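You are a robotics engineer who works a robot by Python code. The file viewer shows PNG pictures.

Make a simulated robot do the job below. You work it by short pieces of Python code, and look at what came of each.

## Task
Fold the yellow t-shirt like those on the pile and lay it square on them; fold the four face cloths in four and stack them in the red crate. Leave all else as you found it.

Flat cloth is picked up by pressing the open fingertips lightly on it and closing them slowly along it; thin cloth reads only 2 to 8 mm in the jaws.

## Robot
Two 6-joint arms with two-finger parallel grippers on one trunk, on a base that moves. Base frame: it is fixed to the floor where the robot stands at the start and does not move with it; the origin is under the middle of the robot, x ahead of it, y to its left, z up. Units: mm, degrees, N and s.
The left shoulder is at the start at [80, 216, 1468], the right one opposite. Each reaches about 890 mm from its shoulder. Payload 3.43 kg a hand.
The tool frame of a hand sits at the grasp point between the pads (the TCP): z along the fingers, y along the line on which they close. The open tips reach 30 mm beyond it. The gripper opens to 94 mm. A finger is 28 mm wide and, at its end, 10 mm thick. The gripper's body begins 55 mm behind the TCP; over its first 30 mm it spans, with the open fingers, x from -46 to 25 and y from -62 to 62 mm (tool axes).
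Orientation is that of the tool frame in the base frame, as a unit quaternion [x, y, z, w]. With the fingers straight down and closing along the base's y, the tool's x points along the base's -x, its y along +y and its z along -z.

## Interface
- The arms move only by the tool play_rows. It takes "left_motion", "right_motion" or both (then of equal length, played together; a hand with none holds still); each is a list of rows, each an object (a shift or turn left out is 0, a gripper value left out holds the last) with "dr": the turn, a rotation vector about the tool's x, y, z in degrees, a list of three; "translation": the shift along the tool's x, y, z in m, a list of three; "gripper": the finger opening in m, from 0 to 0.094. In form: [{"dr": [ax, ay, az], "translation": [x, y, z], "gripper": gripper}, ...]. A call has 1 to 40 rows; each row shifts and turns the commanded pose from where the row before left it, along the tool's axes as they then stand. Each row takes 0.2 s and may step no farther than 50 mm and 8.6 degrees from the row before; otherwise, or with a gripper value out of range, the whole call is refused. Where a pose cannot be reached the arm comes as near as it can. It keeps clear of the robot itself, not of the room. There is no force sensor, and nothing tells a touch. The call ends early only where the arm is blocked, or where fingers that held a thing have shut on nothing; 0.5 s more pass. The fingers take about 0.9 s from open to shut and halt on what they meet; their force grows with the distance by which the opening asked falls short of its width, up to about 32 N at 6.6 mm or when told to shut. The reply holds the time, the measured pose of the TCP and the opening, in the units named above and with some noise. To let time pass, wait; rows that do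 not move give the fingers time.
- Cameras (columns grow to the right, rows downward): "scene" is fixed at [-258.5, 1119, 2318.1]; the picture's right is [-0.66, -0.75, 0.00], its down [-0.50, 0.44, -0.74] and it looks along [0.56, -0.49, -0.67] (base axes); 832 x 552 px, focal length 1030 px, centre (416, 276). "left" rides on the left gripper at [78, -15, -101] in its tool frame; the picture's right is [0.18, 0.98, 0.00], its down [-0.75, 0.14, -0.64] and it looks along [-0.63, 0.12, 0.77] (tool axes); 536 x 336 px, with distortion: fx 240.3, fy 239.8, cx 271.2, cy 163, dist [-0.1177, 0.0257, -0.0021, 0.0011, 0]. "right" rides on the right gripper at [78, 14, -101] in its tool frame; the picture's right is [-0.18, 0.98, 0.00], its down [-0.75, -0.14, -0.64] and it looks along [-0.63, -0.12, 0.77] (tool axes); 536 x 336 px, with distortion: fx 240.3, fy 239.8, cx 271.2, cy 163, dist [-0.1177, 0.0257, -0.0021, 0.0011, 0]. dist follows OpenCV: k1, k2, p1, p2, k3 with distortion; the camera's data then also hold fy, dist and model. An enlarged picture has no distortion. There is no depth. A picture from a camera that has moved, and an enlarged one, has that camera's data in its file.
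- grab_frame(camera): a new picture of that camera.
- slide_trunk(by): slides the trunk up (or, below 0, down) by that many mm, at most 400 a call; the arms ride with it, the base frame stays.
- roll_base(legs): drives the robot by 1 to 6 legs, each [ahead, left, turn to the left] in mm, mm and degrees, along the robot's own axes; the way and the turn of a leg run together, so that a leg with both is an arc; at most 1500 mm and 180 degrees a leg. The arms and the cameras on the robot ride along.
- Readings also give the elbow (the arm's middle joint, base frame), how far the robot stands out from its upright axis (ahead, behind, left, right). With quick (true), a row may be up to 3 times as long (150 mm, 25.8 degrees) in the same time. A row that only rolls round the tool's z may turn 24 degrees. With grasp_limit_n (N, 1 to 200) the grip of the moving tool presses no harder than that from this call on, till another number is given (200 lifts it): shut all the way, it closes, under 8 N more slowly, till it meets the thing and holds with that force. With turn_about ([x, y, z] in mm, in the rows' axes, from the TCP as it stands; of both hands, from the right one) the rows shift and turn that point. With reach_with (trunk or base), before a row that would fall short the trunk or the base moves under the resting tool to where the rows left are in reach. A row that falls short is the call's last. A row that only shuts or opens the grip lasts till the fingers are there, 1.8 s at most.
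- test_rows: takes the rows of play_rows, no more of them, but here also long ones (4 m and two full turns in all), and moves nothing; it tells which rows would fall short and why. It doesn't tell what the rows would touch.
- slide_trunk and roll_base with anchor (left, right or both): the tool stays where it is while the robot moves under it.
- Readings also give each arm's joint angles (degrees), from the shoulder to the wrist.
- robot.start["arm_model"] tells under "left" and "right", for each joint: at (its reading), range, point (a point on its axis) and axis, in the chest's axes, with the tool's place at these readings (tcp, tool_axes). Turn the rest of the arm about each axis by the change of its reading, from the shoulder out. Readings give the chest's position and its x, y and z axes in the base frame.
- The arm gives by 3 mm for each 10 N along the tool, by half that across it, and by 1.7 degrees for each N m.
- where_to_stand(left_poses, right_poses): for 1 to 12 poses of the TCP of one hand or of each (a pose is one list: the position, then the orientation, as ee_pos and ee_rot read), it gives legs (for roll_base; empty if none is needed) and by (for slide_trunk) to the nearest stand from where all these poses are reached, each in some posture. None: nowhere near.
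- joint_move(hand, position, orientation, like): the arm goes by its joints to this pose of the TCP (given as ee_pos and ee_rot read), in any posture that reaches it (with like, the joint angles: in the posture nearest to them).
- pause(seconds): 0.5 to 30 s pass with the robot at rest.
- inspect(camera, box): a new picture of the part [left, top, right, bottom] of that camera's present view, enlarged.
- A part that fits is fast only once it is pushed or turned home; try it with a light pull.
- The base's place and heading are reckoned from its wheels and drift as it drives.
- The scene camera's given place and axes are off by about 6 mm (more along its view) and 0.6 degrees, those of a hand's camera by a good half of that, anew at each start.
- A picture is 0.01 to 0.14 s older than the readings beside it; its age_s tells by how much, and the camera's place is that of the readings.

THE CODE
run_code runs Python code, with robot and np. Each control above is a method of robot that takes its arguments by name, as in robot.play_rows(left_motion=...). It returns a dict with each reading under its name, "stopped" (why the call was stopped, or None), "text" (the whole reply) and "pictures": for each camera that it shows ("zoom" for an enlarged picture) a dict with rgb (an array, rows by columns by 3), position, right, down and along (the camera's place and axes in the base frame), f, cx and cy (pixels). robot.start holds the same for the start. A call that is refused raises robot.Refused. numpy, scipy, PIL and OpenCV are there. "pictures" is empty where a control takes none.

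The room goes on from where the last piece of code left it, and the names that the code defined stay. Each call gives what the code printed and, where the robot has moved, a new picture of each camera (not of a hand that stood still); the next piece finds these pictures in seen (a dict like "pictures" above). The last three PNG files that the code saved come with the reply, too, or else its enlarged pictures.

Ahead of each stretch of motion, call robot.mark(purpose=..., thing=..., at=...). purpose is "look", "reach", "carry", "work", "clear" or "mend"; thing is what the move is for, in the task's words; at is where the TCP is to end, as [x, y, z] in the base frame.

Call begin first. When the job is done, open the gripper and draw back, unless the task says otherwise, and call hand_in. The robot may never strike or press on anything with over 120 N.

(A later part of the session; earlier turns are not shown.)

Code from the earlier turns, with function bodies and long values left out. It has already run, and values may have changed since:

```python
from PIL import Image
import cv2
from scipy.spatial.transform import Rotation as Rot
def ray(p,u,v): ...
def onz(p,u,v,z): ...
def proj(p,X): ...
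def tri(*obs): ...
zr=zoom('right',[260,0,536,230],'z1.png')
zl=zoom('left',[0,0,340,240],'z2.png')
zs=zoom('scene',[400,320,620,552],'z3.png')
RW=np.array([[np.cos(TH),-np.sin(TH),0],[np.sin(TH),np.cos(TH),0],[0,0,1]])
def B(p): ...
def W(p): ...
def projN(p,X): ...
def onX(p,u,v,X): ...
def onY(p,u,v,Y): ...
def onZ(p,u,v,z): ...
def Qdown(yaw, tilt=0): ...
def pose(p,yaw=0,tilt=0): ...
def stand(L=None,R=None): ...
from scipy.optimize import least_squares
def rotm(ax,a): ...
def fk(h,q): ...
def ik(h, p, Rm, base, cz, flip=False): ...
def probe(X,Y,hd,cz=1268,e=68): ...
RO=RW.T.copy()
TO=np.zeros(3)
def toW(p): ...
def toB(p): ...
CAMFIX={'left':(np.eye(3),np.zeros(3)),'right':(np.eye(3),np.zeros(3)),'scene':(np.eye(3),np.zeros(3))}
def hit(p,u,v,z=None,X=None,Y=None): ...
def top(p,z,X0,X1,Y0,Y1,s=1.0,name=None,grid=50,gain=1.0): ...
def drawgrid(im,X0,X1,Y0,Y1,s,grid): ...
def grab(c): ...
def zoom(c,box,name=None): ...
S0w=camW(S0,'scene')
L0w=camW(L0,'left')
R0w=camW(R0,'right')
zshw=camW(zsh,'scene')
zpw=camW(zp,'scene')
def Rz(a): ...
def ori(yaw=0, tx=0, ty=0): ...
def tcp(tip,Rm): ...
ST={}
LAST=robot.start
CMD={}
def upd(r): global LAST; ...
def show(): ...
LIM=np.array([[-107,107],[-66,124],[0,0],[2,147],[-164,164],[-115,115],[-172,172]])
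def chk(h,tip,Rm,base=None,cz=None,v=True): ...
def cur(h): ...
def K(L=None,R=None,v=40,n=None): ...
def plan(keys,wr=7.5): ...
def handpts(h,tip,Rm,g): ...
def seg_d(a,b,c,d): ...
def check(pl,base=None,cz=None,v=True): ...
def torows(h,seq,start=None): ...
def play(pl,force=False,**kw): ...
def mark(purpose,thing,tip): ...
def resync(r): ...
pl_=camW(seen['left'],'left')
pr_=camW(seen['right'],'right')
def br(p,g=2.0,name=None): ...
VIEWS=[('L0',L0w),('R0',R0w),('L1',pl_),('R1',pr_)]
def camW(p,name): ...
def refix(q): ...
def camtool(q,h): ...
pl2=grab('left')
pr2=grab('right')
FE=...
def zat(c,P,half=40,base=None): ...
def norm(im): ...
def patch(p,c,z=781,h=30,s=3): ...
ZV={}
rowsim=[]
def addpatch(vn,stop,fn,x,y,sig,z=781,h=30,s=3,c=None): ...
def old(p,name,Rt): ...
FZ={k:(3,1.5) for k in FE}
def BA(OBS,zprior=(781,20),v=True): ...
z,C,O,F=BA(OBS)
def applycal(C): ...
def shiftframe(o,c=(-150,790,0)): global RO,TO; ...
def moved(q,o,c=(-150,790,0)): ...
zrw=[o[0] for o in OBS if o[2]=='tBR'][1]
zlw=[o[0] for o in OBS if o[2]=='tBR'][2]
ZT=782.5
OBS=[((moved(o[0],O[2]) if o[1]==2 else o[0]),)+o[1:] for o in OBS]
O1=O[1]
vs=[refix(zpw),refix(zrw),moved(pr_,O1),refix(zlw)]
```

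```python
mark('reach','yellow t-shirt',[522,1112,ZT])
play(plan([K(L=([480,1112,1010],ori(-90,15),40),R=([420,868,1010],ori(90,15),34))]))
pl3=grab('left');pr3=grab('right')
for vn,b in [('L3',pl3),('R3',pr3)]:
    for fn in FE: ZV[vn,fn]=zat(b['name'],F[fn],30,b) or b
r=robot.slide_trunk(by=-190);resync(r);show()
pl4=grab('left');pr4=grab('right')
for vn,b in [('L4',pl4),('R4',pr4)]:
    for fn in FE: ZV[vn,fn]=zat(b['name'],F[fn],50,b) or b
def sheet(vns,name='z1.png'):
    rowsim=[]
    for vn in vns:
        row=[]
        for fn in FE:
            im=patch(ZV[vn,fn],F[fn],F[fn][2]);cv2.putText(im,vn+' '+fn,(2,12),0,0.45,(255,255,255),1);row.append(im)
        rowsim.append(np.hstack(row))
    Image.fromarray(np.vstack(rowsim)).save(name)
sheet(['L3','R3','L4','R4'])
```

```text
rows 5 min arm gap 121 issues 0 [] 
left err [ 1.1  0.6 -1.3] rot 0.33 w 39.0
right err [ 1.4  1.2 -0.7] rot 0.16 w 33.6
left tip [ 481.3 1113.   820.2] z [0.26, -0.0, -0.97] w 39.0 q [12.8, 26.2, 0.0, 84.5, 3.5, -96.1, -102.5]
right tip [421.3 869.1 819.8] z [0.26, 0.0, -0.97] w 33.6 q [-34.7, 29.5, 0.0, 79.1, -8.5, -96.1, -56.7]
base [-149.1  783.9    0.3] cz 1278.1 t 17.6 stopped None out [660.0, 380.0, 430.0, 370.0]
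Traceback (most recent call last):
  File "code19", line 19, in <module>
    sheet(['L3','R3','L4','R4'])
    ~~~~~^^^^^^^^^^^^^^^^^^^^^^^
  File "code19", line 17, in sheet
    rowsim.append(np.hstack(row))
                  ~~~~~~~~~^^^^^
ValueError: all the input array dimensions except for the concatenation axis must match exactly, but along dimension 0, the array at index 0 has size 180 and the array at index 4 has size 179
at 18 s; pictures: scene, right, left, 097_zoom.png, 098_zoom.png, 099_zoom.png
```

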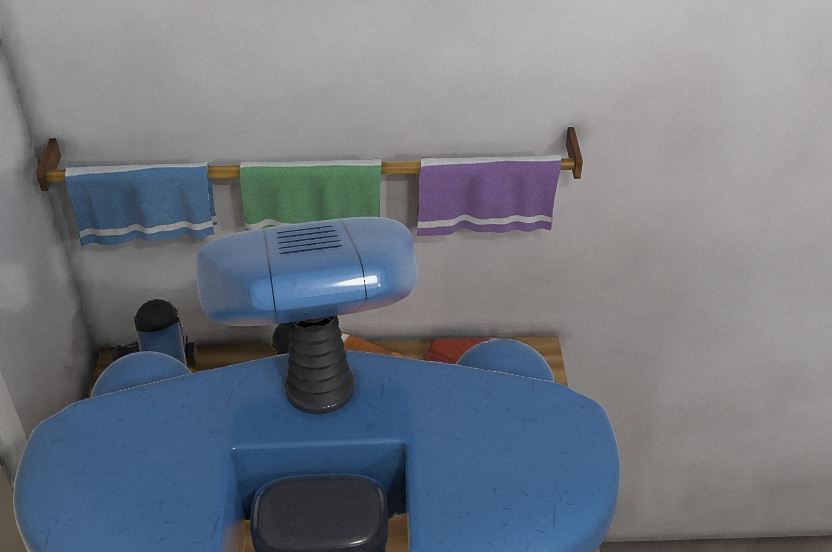

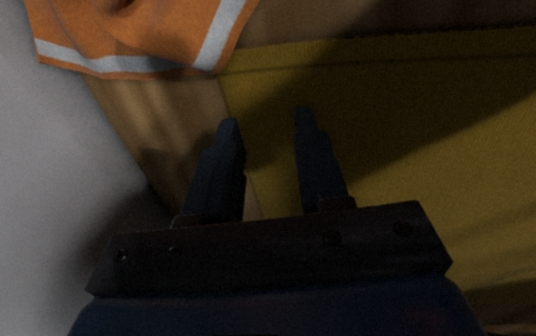

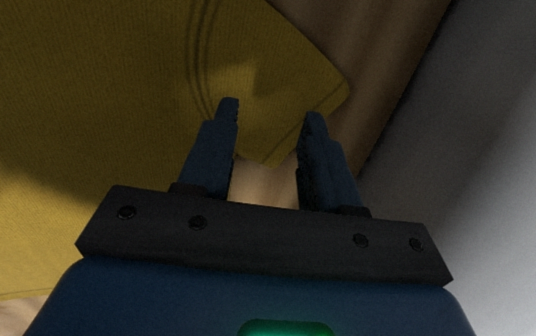

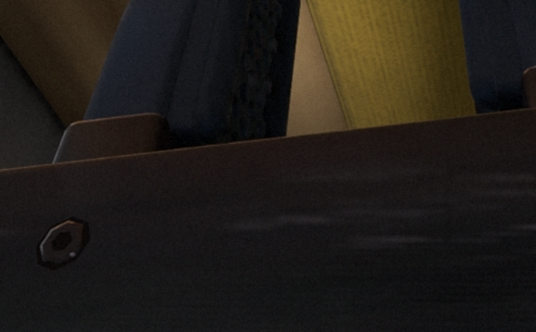

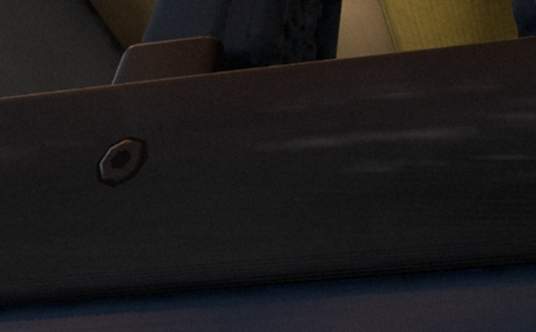

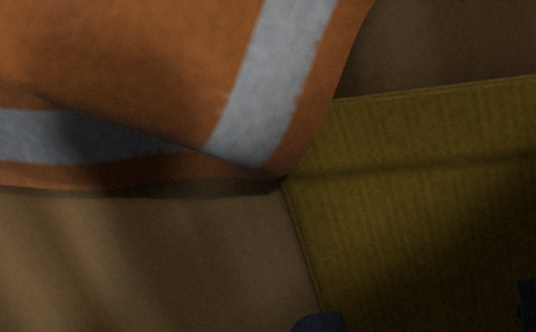

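```python
FE={k:(round(F[k][0]),round(F[k][1])) for k in FE}
def sheet(vns,name='z1.png',z=786):
    rowsim=[]
    for vn in vns:
        row=[]
        for fn in FE:
            im=patch(ZV[vn,fn],FE[fn],z);cv2.putText(im,vn+' '+fn,(2,12),0,0.45,(255,255,255),1);row.append(im)
        rowsim.append(np.hstack(row))
    Image.fromarray(np.vstack(rowsim)).save(name)
sheet(['L3','R3','L4','R4'])
```

```text
at 18 s; pictures: z1.png
```

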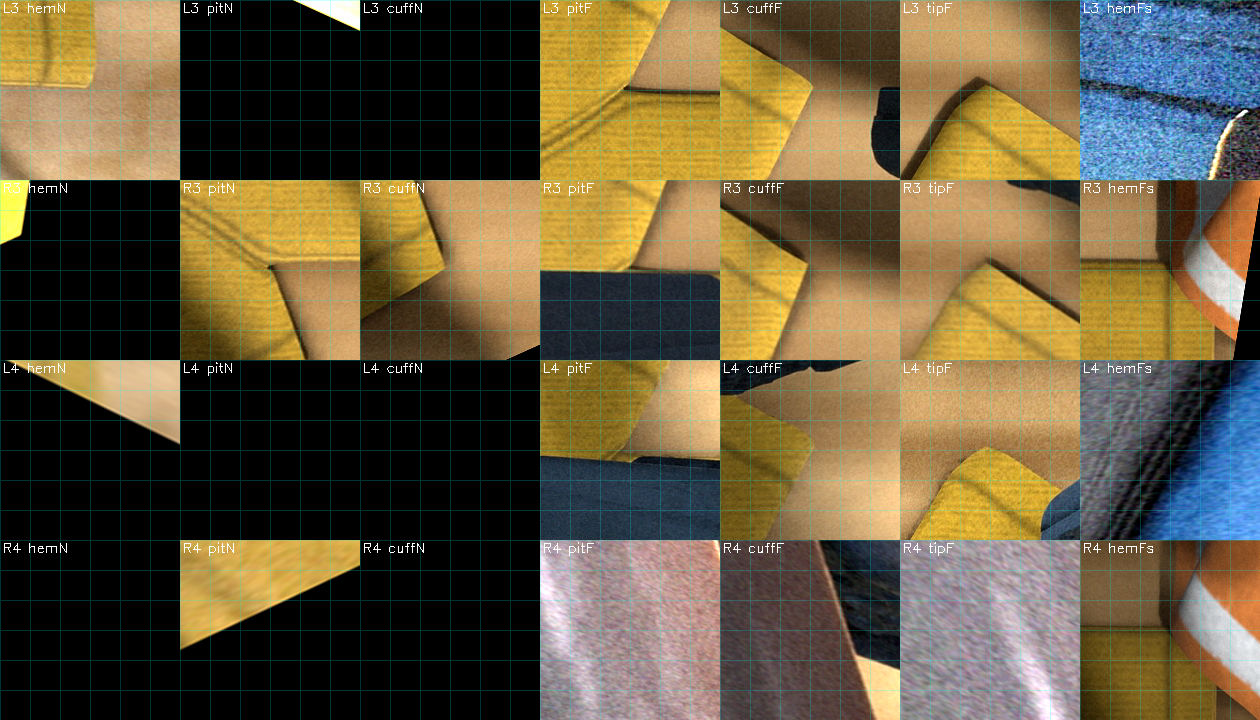

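```python
for vn,sig,d in [('L3',0.8,dict(hemN=(88,88),pitF=(86,88),cuffF=(92,88),tipF=(86,85))),('R3',0.8,dict(pitN=(89,87),cuffN=(84,88),pitF=(88,88),cuffF=(88,85),tipF=(86,82),hemFs=(90,83))),
   ('L4',0.6,dict(pitF=(87,89),cuffF=(93,88),tipF=(87,87))),('R4',0.6,dict(hemFs=(89,86)))]:
    for fn,(x,y) in d.items(): addpatch(vn,2,fn,x,y,sig,z=786)
z,C,O,F=BA(OBS)
applycal(C);shiftframe(O[2]);OBS=[((moved(o[0],O[2]) if o[1]==2 else o[0]),)+o[1:] for o in OBS];O1=O[1]
ZT=z
mark('reach','yellow t-shirt',[522,1113,ZT])
play(plan([K(L=([520,1113,ZT+22],ori(-90,0),40),R=([443,870,ZT+22],ori(90,0),34),v=25),K(L=([523,1113,ZT+7],None),R=([445,870,ZT+7],None),n=2)]))
show()
def look(c,box=None,name=None,g=None):
    p=zoom(c,box or [130,20,410,196])
    im=p['rgb'].astype(float);m=np.percentile(im,98);im=(255*np.clip(im/max(m,20),0,1)**0.7).astype('u1')
    im=cv2.resize(im,None,fx=1.4,fy=1.4,interpolation=cv2.INTER_CUBIC)
    if name: Image.fromarray(im).save(name)
    return im
def both(name='z1.png',box=None):
    Image.fromarray(np.hstack([look('left',box),look('right',box)])).save(name)
both()
```

```text
z 780.9 +- 1.7 cost 24.8 n 41
[[0.08, 0.52, 3.37, 0.18, -0.09, 0.02], [0.14, 1.61, 0.06, 0.09, 0.05, -0.18], [2.21, 1.7, 1.27, -0.13, 0.16, -0.04]]
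{1: [-4.68, -4.72, 0.24], 2: [-0.89, 0.68, -0.0]}
{'cuffF': [505.5, 1041.9, 785.8], 'cuffN': [130.7, 1045.5, 786.0], 'hemFs': [465.8, 841.4, 785.0], 'hemN': [165.4, 828.7, 784.3], 'pitF': [471.4, 1057.3, 783.3], 'pitN': [166.2, 1060.6, 783.6], 'tBR': [612.0, 346.6, 780.9], 'tipF': [558.1, 1121.9, 784.0]}
rows 5 min arm gap 119 issues 0 [] 
left err [-0.3  0.5 -1.5] rot 0.16 w 39.0
right err [0.3 0.3 0.1] rot 0.44 w 33.6
left tip [ 522.8 1113.4  786.4] z [0.0, -0.0, -1.0] w 39.0 q [10.5, 45.7, 0.0, 45.7, 0.1, -91.2, -100.7]
right tip [445.4 870.1 788. ] z [0.0, -0.01, -1.0] w 33.6 q [-30.2, 43.5, 0.0, 50.1, -0.3, -93.5, -59.5]
base [-149.5  784.7    0.2] cz 1278.1 t 19.2 stopped None out [720.0, 380.0, 430.0, 370.0]
at 19 s; pictures: scene, right, left, z1.png
```

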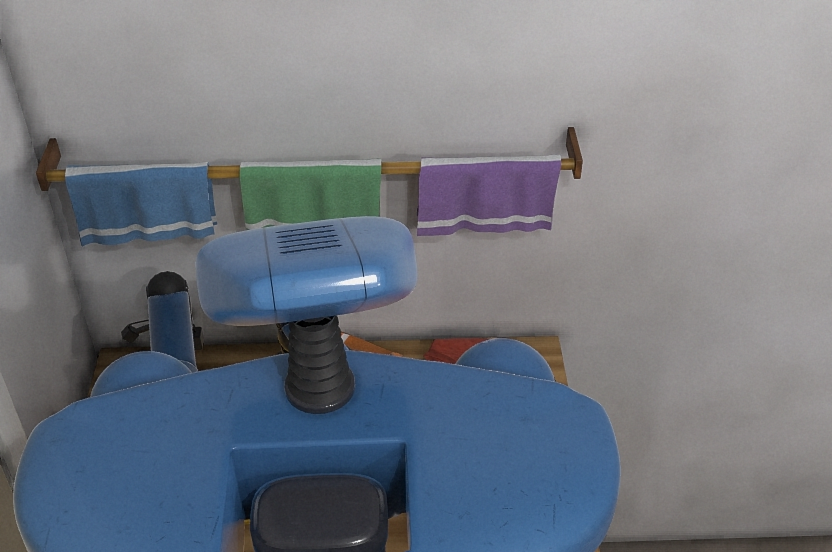

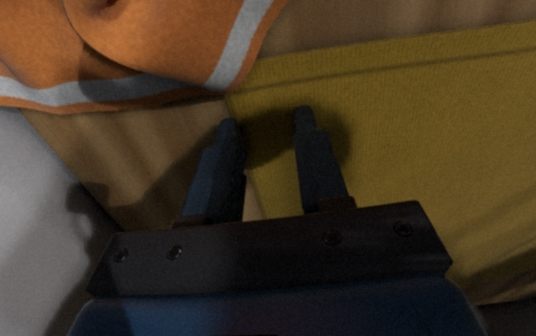

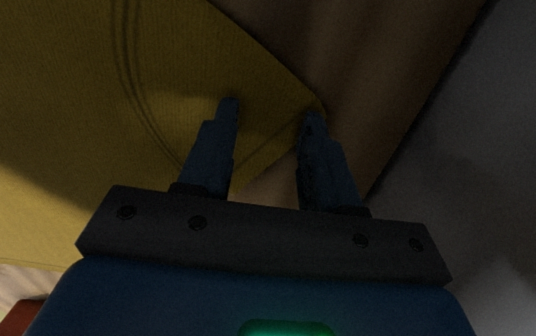

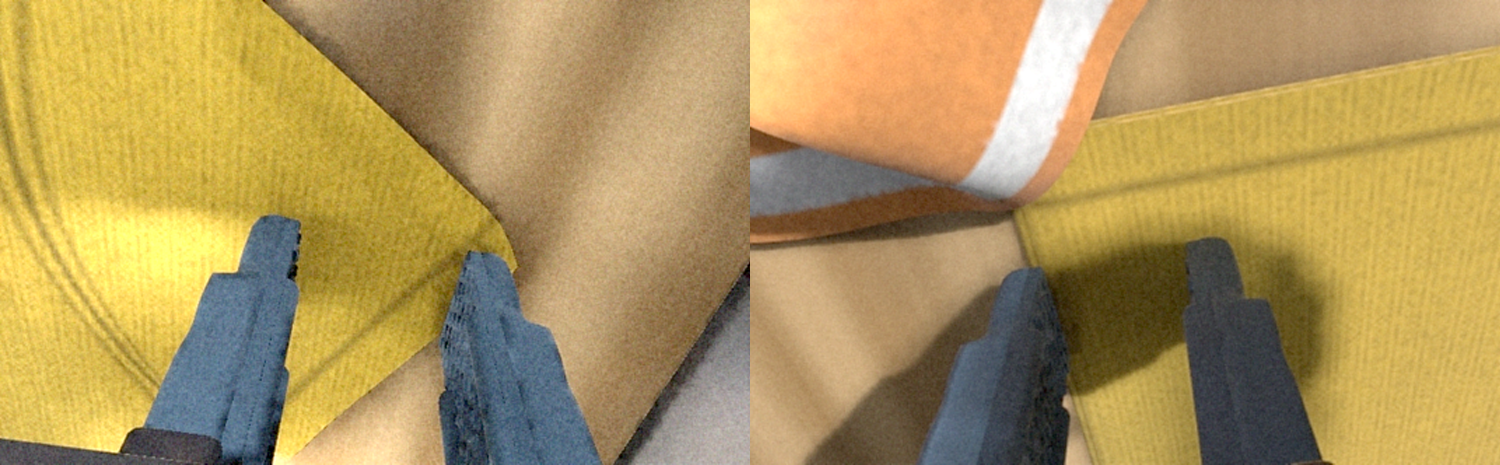

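```python
play(plan([K(L=([523,1113,ZT+0.5],None),R=([443,870,ZT-0.5],None),n=3)]))
show();both()
```

```text
rows 3 min arm gap 119 issues 0 [] 
left err [0.1 0.5 1.1] rot 0.25 w 39.0
right err [0.4 0.6 2. ] rot 0.37 w 33.3
left tip [ 523.2 1113.4  782.5] z [0.0, -0.0, -1.0] w 39.0 q [10.6, 46.1, 0.0, 44.1, 0.1, -89.9, -100.7]
right tip [443.5 870.5 782.4] z [0.01, -0.0, -1.0] w 33.3 q [-30.3, 43.3, 0.0, 49.2, -0.3, -92.5, -59.3]
base [-150.5  784.4    0.2] cz 1278.3 t 20.2 stopped None out [720.0, 380.0, 430.0, 370.0]
at 20 s; pictures: scene, right, left, z1.png
```

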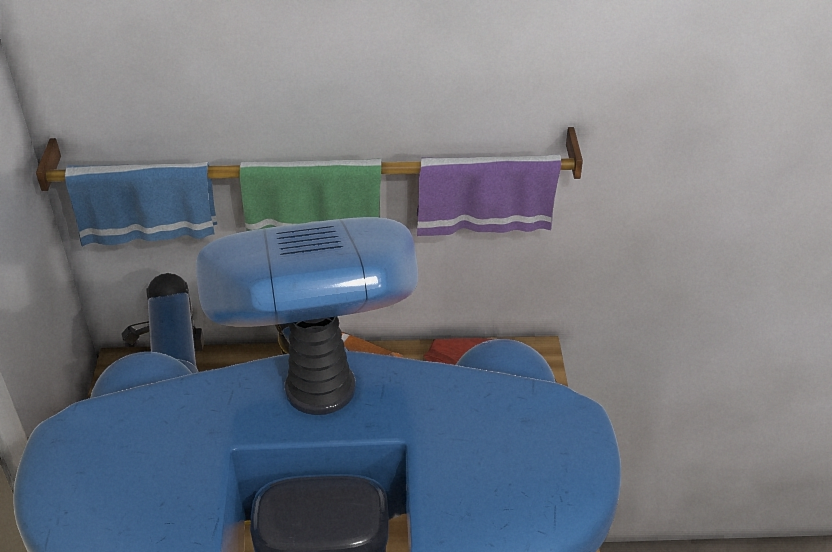

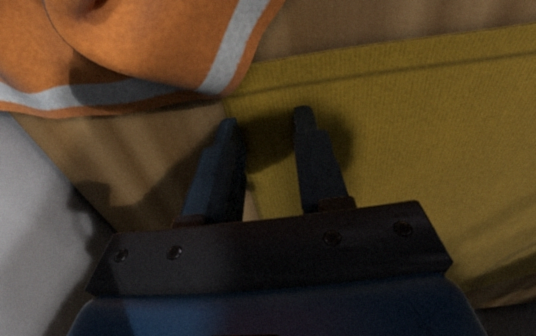

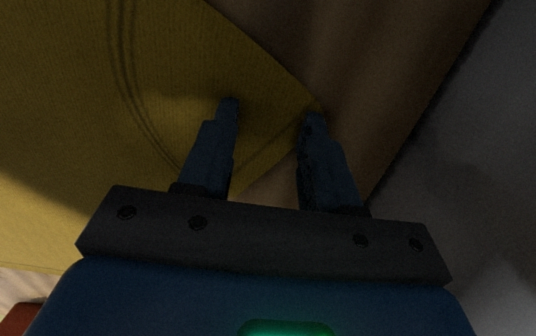

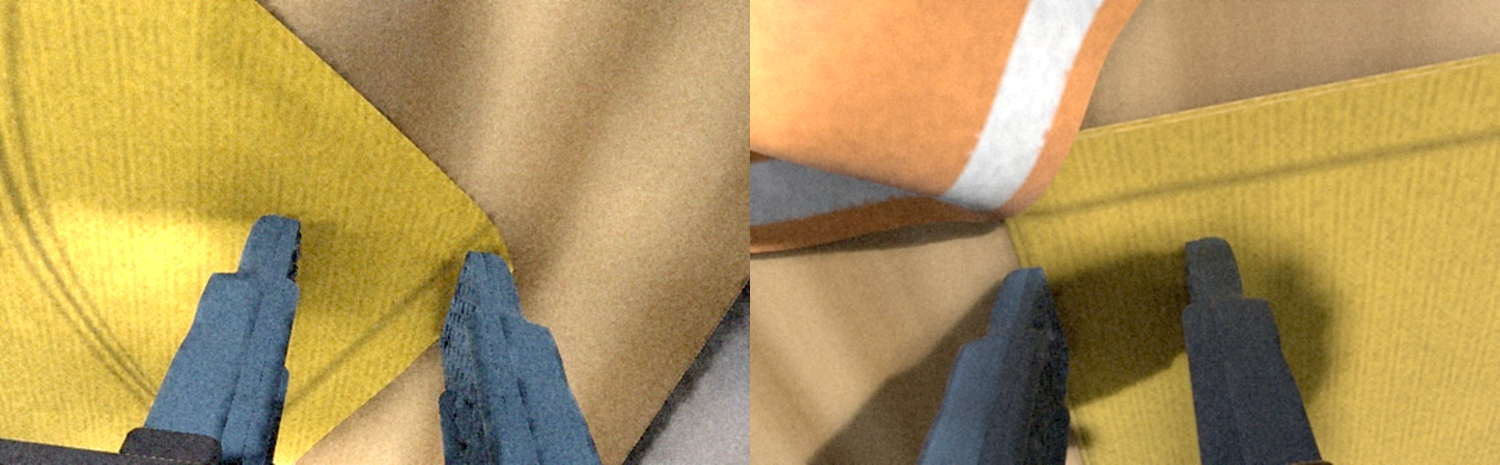

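```python
mark('work','yellow t-shirt',[275,1113,ZT+15])
play(plan([K(L=(None,None,0),R=(None,None,0),n=8),K(n=2)]))
show();both('z1.png')
play(plan([K(L=([500,1113,ZT+62],ori(-90,8)),R=([436,870,ZT+24],ori(90,8)),n=4)]))
show();both('z2.png',[60,0,480,260])
```

```text
rows 10 min arm gap 119 issues 0 [] 
left err [0.3 0.2 1.2] rot 0.16 w 3.6
right err [-0.3  0.6  2. ] rot 0.32 w 3.9
left tip [ 523.4 1113.2  782.6] z [0.0, -0.0, -1.0] w 3.6 q [10.5, 46.3, 0.0, 43.6, 0.0, -89.9, -100.6]
right tip [442.7 870.5 782.4] z [0.0, -0.01, -1.0] w 3.9 q [-30.4, 43.4, 0.0, 49.2, -0.3, -92.6, -59.4]
base [-150.7  784.4    0.2] cz 1278.1 t 24.4 stopped None out [720.0, 380.0, 430.0, 370.0]
rows 4 min arm gap 119 issues 1 [(3, 'left', 'wrist at rail cloths', [467.0, 1113.0, 1076.0])] 
Traceback (most recent call last):
  File "code23", line 5, in <module>
    play(plan([K(L=([500,1113,ZT+62],ori(-90,8)),R=([436,870,ZT+24],ori(90,8)),n=4)]))
    ~~~~^^^^^^^^^^^^^^^^^^^^^^^^^^^^^^^^^^^^^^^^^^^^^^^^^^^^^^^^^^^^^^^^^^^^^^^^^^^^^^
  File "code12", line 74, in play
    if m and not force: raise RuntimeError('plan has issues')
                        ^^^^^^^^^^^^^^^^^^^^^^^^^^^^^^^^^^^^^
RuntimeError: plan has issues
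at 24 s; pictures: scene, right, left, z1.png
```

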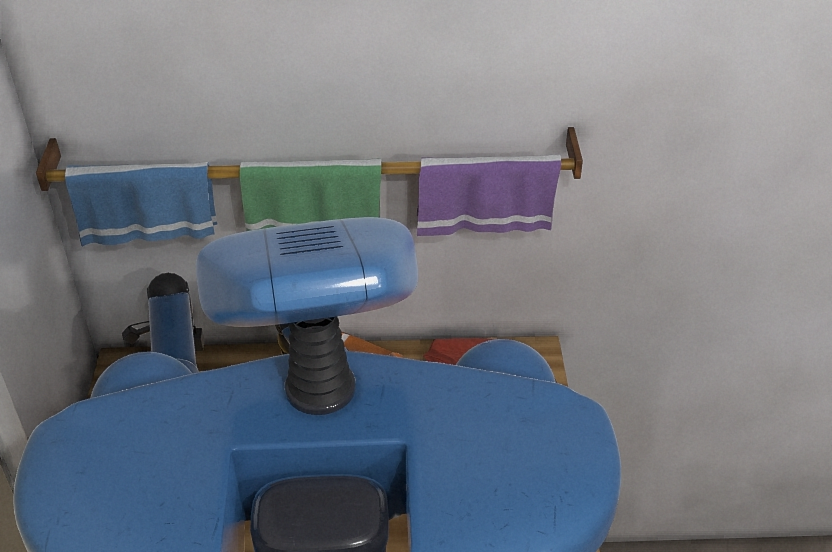

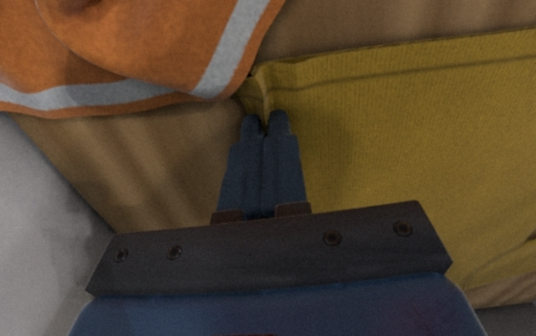

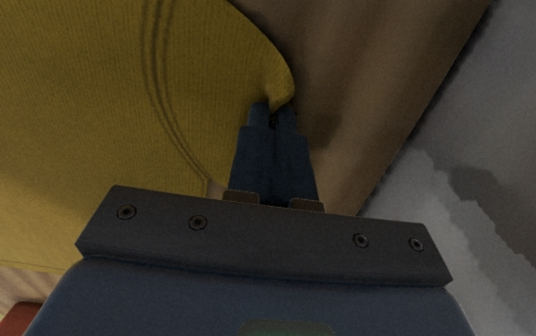

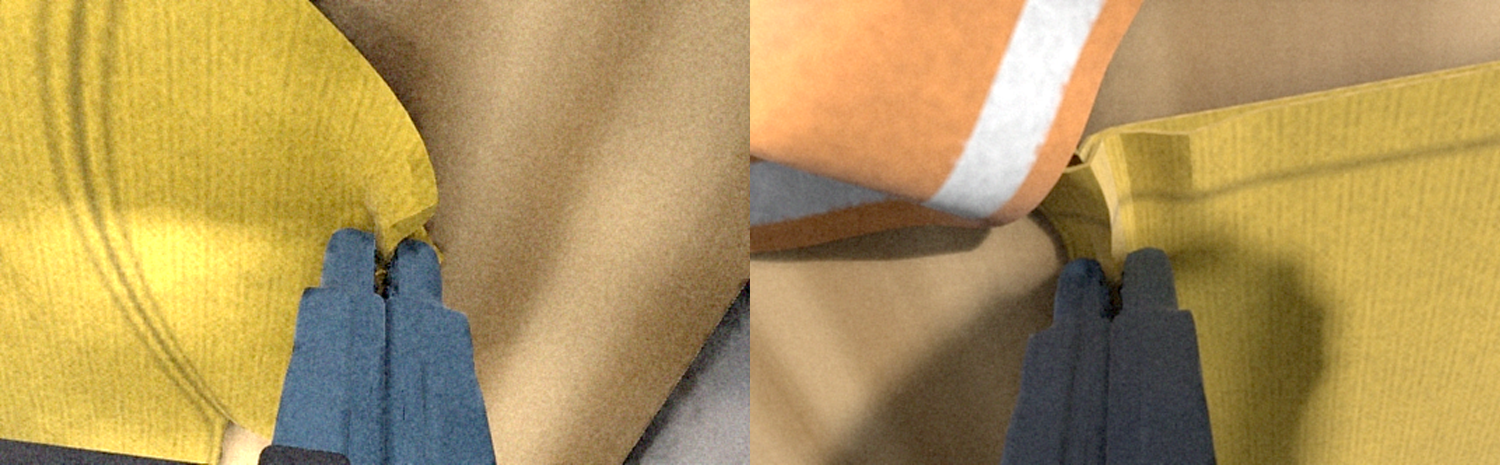

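```python
import inspect as _i
RAILC=[(397,643),(700,950),(995,1245)]
def raild(p):
    d=np.hypot(p[0]-536,p[2]-1274)-14 if 360<p[1]<1290 else 1e9
    for y0,y1 in RAILC:
        c=np.clip(p,[515,y0,1130],[560,y1,1285]);d=min(d,np.linalg.norm(p-c))
    return d
def check(pl,base=None,cz=None,v=True):
    from scipy.spatial.distance import cdist
    N=len(next(iter(pl.values())));msgs=[];mind=1e9;prev={}
    for i in range(N):
        geo={}
        for h in ('left','right'):
            tip,Rm,g=pl[h][i] if h in pl else cur(h)
            r=ik(h,tcp(tip,Rm),Rm,base or ST['base'],cz or ST['cz'])
            if r is None: msgs.append((i,h,'reach'));continue
            q,el,w=r;geo[h]=(el,w,tip,handpts(h,tip,Rm,g),Rm)
            if h not in pl: continue
            bad=[(j,round(q[j])) for j in range(7) if j!=2 and not LIM[j,0]+.5<=q[j]<=LIM[j,1]-.5]
            if q[3]<20: bad.append((3,round(q[3])))
            if bad: msgs.append((i,h,'lim',bad))
            if h in prev and np.abs(q-prev[h]).max()>25: msgs.append((i,h,'jump',np.round(q-prev[h]).tolist()))
            prev[h]=q
            hp=geo[h][3]
            if hp[:,0].max()>612 or w[0]>560: msgs.append((i,h,'back wall',round(hp[:,0].max())))
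            if hp[:,1].max()>1300 or w[1]>1250: msgs.append((i,h,'left wall'))
            if ((hp[:,0]<45)&(hp[:,1]>1195)).any() or (el[0]<90 and el[1]>1130) or (w[0]<90 and w[1]>1145): msgs.append((i,h,'door'))
            if hp[4:,2].min()<ZT+8: msgs.append((i,h,'body on table',round(hp[4:,2].min()-ZT)))
            if el[0]>-40 and el[2]<ZT+80: msgs.append((i,h,'elbow table'))
            if ((hp[:,0]>110)&(hp[:,0]<350)&(hp[:,1]>372)&(hp[:,1]<668)&(hp[:,2]<855)).any(): msgs.append((i,h,'in crate zone'))
            if raild(w)<62: msgs.append((i,h,'wrist at rail',np.round(w).tolist()))
        if len(geo)==2:
            a,b=geo['left'],geo['right']
            d=min(seg_d(a[0],a[1],b[0],b[1])-105,seg_d(a[0],a[1],b[1],b[2]-85*b[4][:,2])-105,seg_d(b[0],b[1],a[1],a[2]-85*a[4][:,2])-105)
            d=min(d,cdist(a[3],b[3]).min()-10);mind=min(mind,d)
            if d<0: msgs.append((i,'arms',round(d)))
    if v: print('rows',N,'gap',round(mind),'issues',len(msgs),msgs[:4],msgs[-2:] if len(msgs)>4 else '')
    return msgs
play(plan([K(L=([490,1113,ZT+58],ori(-90,12)),R=([435,870,ZT+24],ori(90,12)),n=3),
           K(L=([410,1113,ZT+85],ori(-90,27)),R=([410,870,ZT+36],ori(90,27)),n=4),
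           K(L=([345,1113,ZT+60],ori(-90,38)),R=([390,870,ZT+30],ori(90,38)),n=4)]))
show()
def wide(c,name=None):
    p=grab(c);im=p['rgb'].astype(float);m=np.percentile(im[:200],97);im=(255*np.clip(im/max(m,20),0,1)**0.7).astype('u1')
    return cv2.resize(im,None,fx=1.4,fy=1.4,interpolation=cv2.INTER_CUBIC)
both('z1.png',[60,0,480,260])
```

```text
rows 11 gap 119 issues 0 [] 
left err [-1.  -1.5 -0.3] rot 0.52 w 3.6
right err [-0.8  0.3  0.2] rot 0.54 w 3.9
left tip [ 344.  1111.8  840.6] z [0.62, 0.01, -0.79] w 3.6 q [21.8, -7.1, 0.0, 124.1, 13.2, -81.2, -109.4]
right tip [389.1 870.3 811. ] z [0.62, 0.0, -0.79] w 3.9 q [-43.6, 13.6, 0.0, 94.1, -25.7, -79.5, -48.4]
base [-150.4  784.4    0.2] cz 1278.2 t 27.1 stopped None out [550.0, 380.0, 430.0, 370.0]
at 28 s; pictures: scene, right, left, z1.png
```

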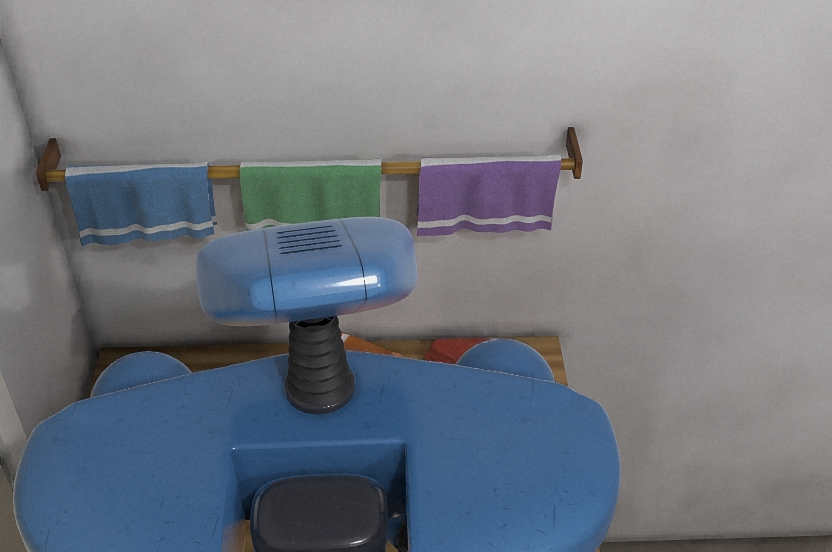

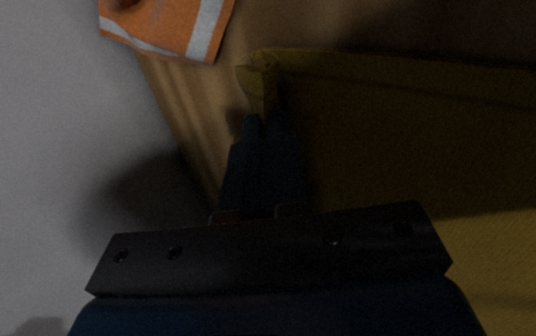

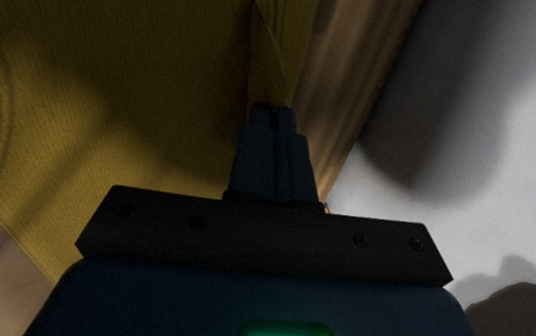

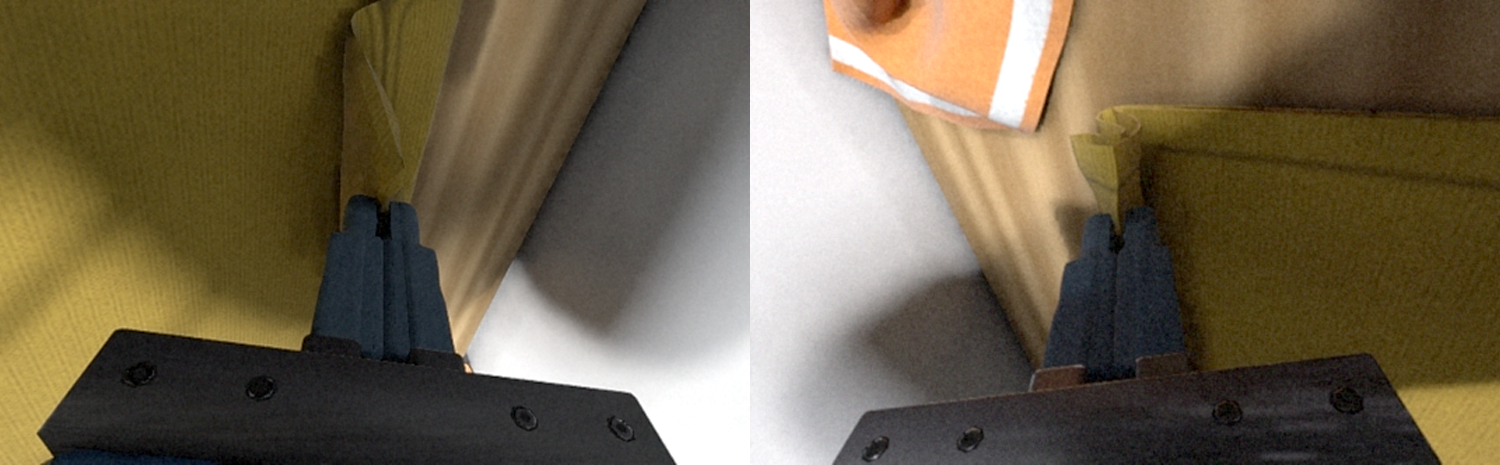

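```python
def gripmask(p,P,h):
    # True where the ray from the camera to P is blocked by the hand h (boxes in tool frame)
    t,Rm,w=ST[h];o=(p['position']-t)@Rm;d=(P-p['position'])@Rm
    m=np.zeros(P.shape[:-1],bool);g=w/2
    for lo,hi in [((-46,-66,-200),(27,66,-53)),((-15,g-1,-55),(15,g+13,31)),((-15,-g-13,-55),(15,-g+1,31)),((-16,g-1,-55),(16,g+19,8)),((-16,-g-19,-55),(16,-g+1,8))]:
        with np.errstate(all='ignore'):
            t1=(np.array(lo)-o)/d;t2=(np.array(hi)-o)/d
        a=np.minimum(t1,t2).max(-1);b=np.maximum(t1,t2).min(-1);m|=(a<b)&(b>0)&(a<1)
    return m
TILES=[[x,y,x+200,y+124] for y in (0,106) for x in (0,168,336)]
def shots(c): 
    b=grab(c);return [b]+[zoom(c,t) for t in TILES]
def mosaic(sh,z,X0,X1,Y0,Y1,s=1.5):
    H=int(round((X1-X0)*s));Wd=int(round((Y1-Y0)*s));r,c=np.mgrid[0:H,0:Wd]
    P=np.stack([X1-r/s,Y1-c/s,np.full(r.shape,z,float)],-1)
    def rm(p):
        u,v=projN(p,P);hh,ww=p['rgb'].shape[:2]
        wt=np.clip(np.minimum(np.minimum(u,ww-1-u),np.minimum(v,hh-1-v))/25,0,1)
        return cv2.remap(np.ascontiguousarray(p['rgb']),u.astype('f4'),v.astype('f4'),cv2.INTER_LINEAR).astype(float),wt
    base,wb=rm(sh[0]);acc=base*wb[...,None]*0.01;ws=wb*0.01
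    for p in sh[1:]:
        im,wt=rm(p);k=(wt>0.5)&(wb>0.5)
        if k.sum()>200: im*=base[k].mean(0)/np.maximum(im[k].mean(0),1)
        acc+=im*wt[...,None];ws+=wt
    im=acc/np.maximum(ws,1e-6)[...,None];ok=ws>1e-4
    for h in ('left','right'): ok&=~gripmask(sh[0],P,h)
    return im,ok
def tone(im,ok):
    g=im.max(2);okf=ok.astype(float)
    bl=cv2.GaussianBlur(g*okf,(0,0),45)/np.maximum(cv2.GaussianBlur(okf,(0,0),45),1e-3)
    mean=g[ok].mean() if ok.any() else 1
    out=im/np.maximum(bl**0.8*mean**0.2,4)[...,None]*165
    out=np.clip(out,0,255);out[~ok]*=0.25
    return out.astype('u1')
SH={}
def view(z,X0,X1,Y0,Y1,s=1.5,cams=('left','right'),name='z1.png',new=True,grid=50,merge=False):
    ims=[];oks=[]
    for c in cams:
        if new: SH[c]=shots(c)
        im,ok=mosaic(SH[c],z,X0,X1,Y0,Y1,s);ims.append(tone(im,ok));oks.append(ok)
    if merge:
        w=[cv2.distanceTransform(np.pad(o,1,constant_values=True).astype('u1'),cv2.DIST_L2,3)[1:-1,1:-1] for o in oks]
        ims=[np.where((w[0]>=w[1])[...,None],ims[0],ims[1])]
    out=np.hstack([drawgrid(np.ascontiguousarray(i),X0,X1,Y0,Y1,s,grid) for i in ims]);Image.fromarray(out).save(name)
play(plan([K(L=([308,1113,ZT+22],ori(-90,45)),R=([378,870,ZT+19],ori(90,45)),n=4)]))
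show()
view(ZT+4,120,520,780,1250,1.6)
both('z2.png',[60,0,480,260])
```

```text
rows 4 gap 139 issues 0 [] 
left err [-0.6 -1.4 -1.1] rot 0.34 w 3.6
right err [-0.5  0.1  0.3] rot 0.21 w 3.9
left tip [ 307.4 1111.7  801.7] z [0.71, 0.01, -0.71] w 3.6 q [27.1, -18.1, 0.0, 123.0, 20.7, -64.8, -119.2]
right tip [377.5 870.  800.2] z [0.71, -0.0, -0.71] w 3.9 q [-46.8, 9.2, 0.0, 94.6, -32.9, -72.7, -41.9]
base [-150.1  784.7    0.2] cz 1278.1 t 28.8 stopped None out [540.0, 380.0, 430.0, 370.0]
at 29 s; pictures: scene, right, left, z1.png, z2.png
```

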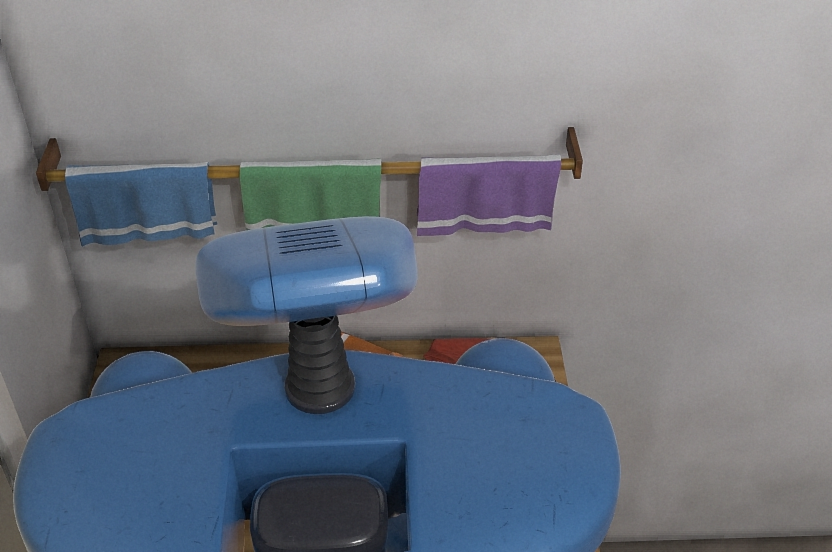

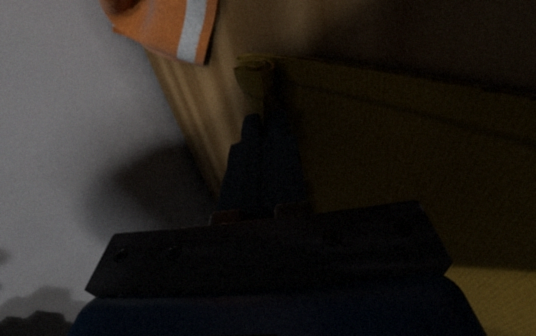

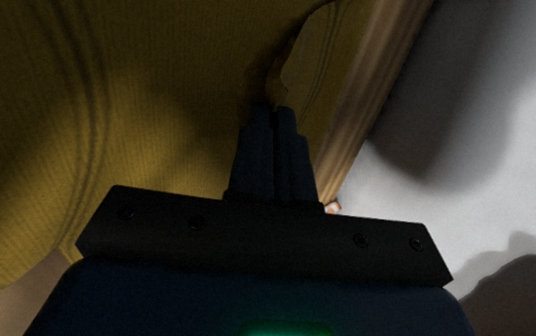

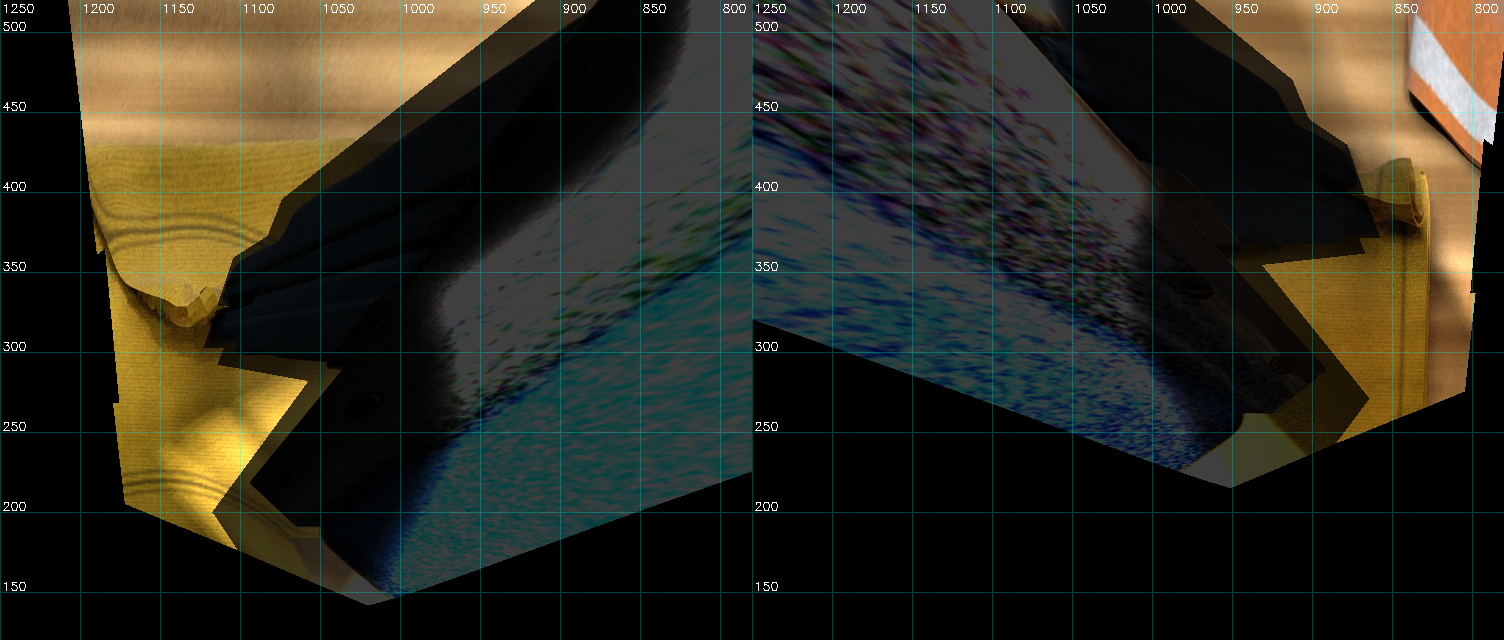

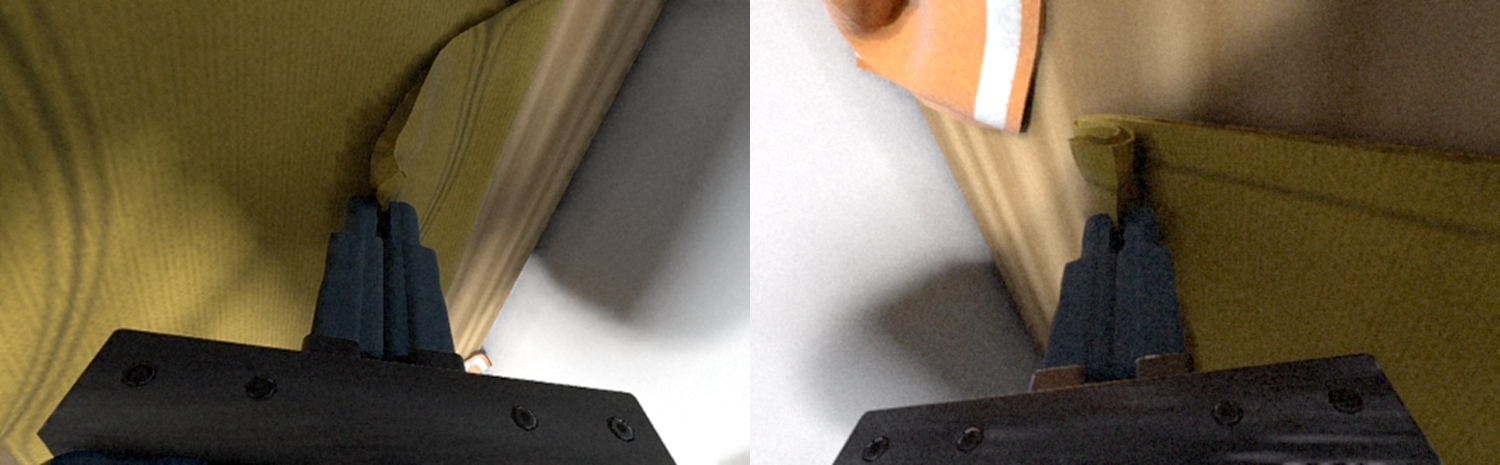

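```python
mark('clear','yellow t-shirt',[230,1113,ZT+150])
play(plan([K(L=([304,1113,ZT+21],None,18),R=([375,870,ZT+19],None,18),n=3),K(n=1),
           K(L=([275,1113,ZT+32],None,22),R=([345,870,ZT+28],None,22),n=3),
           K(L=([255,1122,ZT+85],ori(-90,32),40),R=([300,865,ZT+85],ori(90,30),34),n=3)]))
both('z2.png',[60,0,480,260])
r=robot.slide_trunk(by=100);resync(r);show()
view(ZT+4,60,520,780,1250,1.6)
```

```text
rows 10 gap 139 issues 0 [] 
left err [ 40.4  -9.6 -69. ] rot 12.8 w 21.0
right err [ 51.7   4.9 -66.6] rot 14.85 w 20.7
left tip [ 300.4 1112.   901. ] z [0.7, 0.01, -0.71] w 21.0 q [28.0, -19.1, 0.0, 123.8, 21.3, -65.1, -120.0]
right tip [358.3 869.8 902.9] z [0.71, -0.0, -0.71] w 20.7 q [-48.8, 7.2, 0.0, 97.9, -33.6, -75.0, -41.0]
base [-149.6  784.8    0.2] cz 1377.3 t 32.8 stopped None out [520.0, 380.0, 430.0, 370.0]
at 33 s; pictures: scene, right, left, z2.png, z1.png
```

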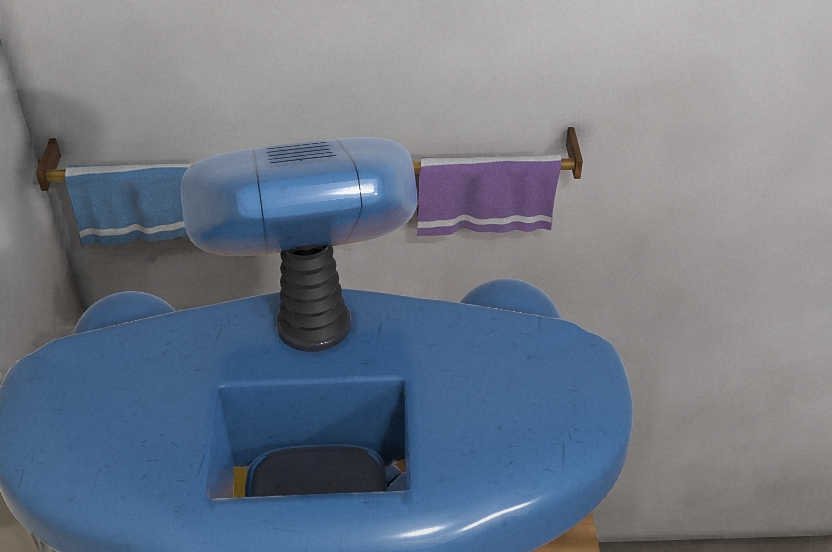

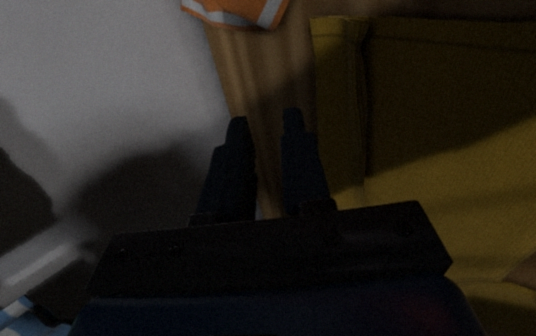

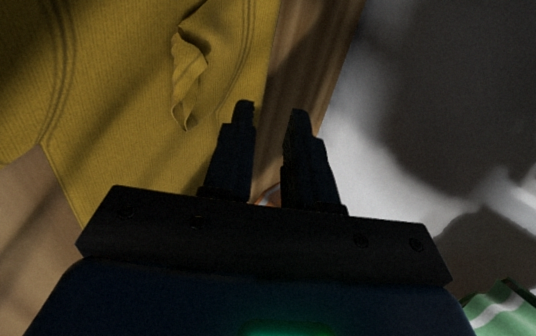

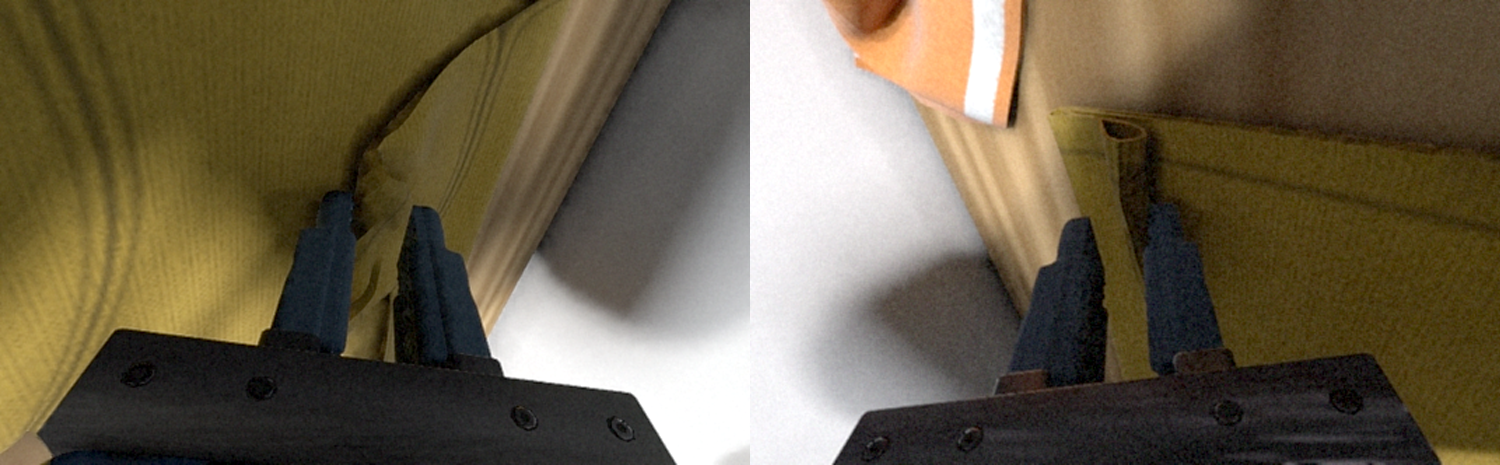

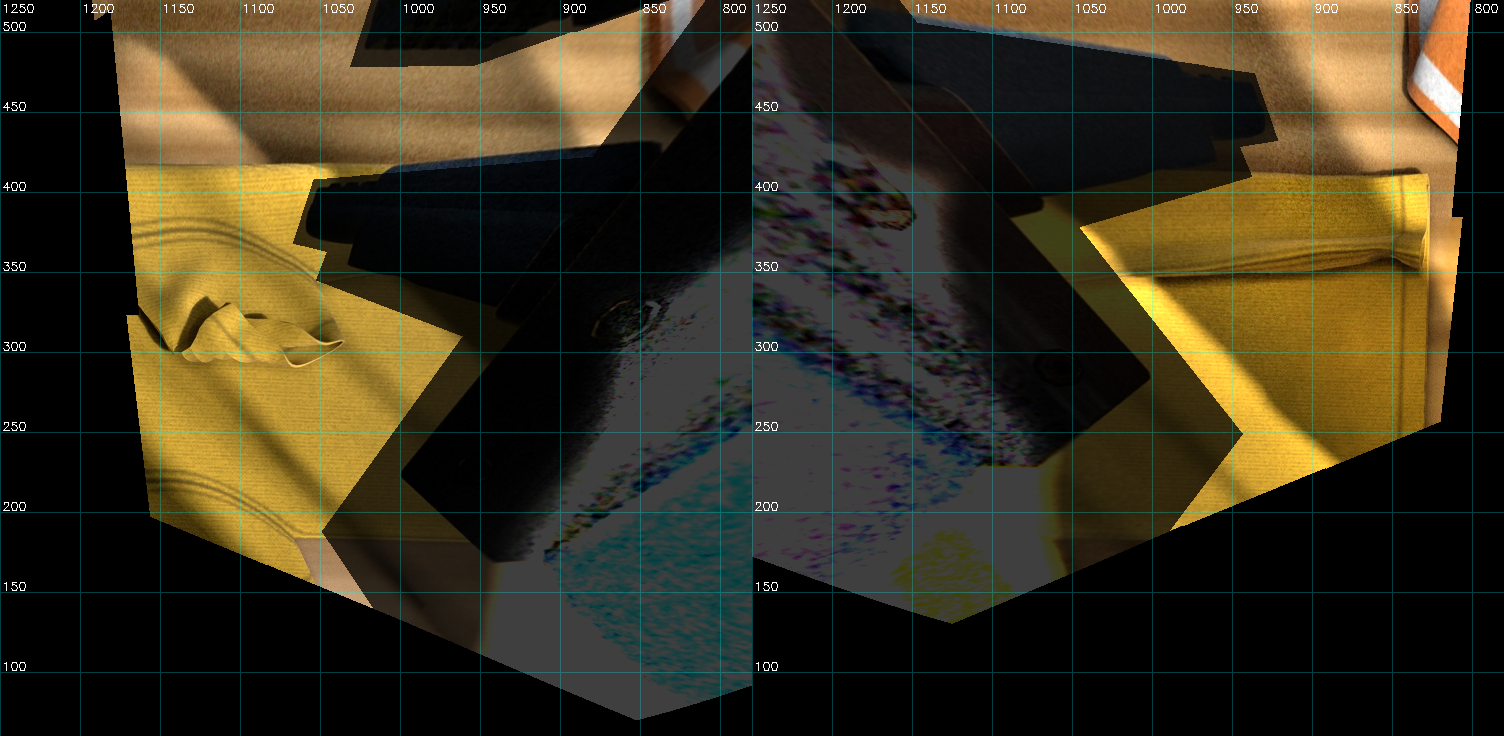

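```python
def extra(r):
    keys=[k for k in r if k not in('text','pictures','stopped')]
    return '\n'.join(l for l in r['text'].split('\n') if not any(l.startswith(k+':') for k in keys))
print(open('printed.txt').read()[-600:])
def test(pl,start=None):
    a={h+'_motion':torows(h,pl[h][:40]) for h in pl}
    r=robot.test_rows(**a);print(r['text']);return r
pl=plan([K(L=([180,1118,ZT+120],ori(-90,12),40),R=([240,862,ZT+120],ori(90,12),34)),K(L=([128,1120,ZT+10],ori(-90,0),40),R=([203,860,ZT+10],ori(90,0),34))])
check(pl);r=test(pl);print({k:v for k,v in r.items() if k not in('text','pictures')})
print(LAST['text'])
```

```text
rows 8 gap 136 issues 0 [] 
left hand would fall short: row 1, 2, 3, 4, 5, 6, 7, 8 (row 1: the arm would meet the robot's body; short by 23.0 mm and 6.0 degrees; the last pose is in reach with the trunk moved by 100.0 mm; with reach_with the robot looks for a place from which the rows are in reach)
{'stopped': None, 'left hand would fall short': "row 1, 2, 3, 4, 5, 6, 7, 8 (row 1: the arm would meet the robot's body; short by 23.0 mm and 6.0 degrees; the last pose is in reach with the trunk moved by 100.0 mm; with reach_with the robot looks for a place from which the rows are in reach)"}
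time: 32.8
left_ee_pos: [928.9, 682.3, 922.3]
left_ee_rot: [0.836, 0.395, 0.164, 0.344]
left_width: 21.0
left_joint angles: [28.0, -19.1, 0.0, 123.8, 21.3, -65.1, -120.0]
left_elbow: [507.0, 837.0, 1023.0]
right_ee_pos: [818.9, 459.1, 924.2]
right_ee_rot: [-0.393, 0.837, -0.346, 0.161]
right_width: 20.7
right_joint angles: [-48.8, 7.2, 0.0, 97.9, -33.6, -75.0, -41.0]
right_elbow: [396.0, 501.0, 1023.0]
trunk travel left (down, up): [-709.0, 131.0]
robot x, y, heading: [387.0, 704.9, -39.3]
stands out: [520.0, 380.0, 430.0, 370.0]
chest position: [390.1, 704.5, 1377.3]
chest axes: [[0.7722, -0.6353, -0.0003], [0.6353, 0.7722, -0.0001], [0.0003, -0.0001, 1.0]]
at 33 s; pictures: scene
```

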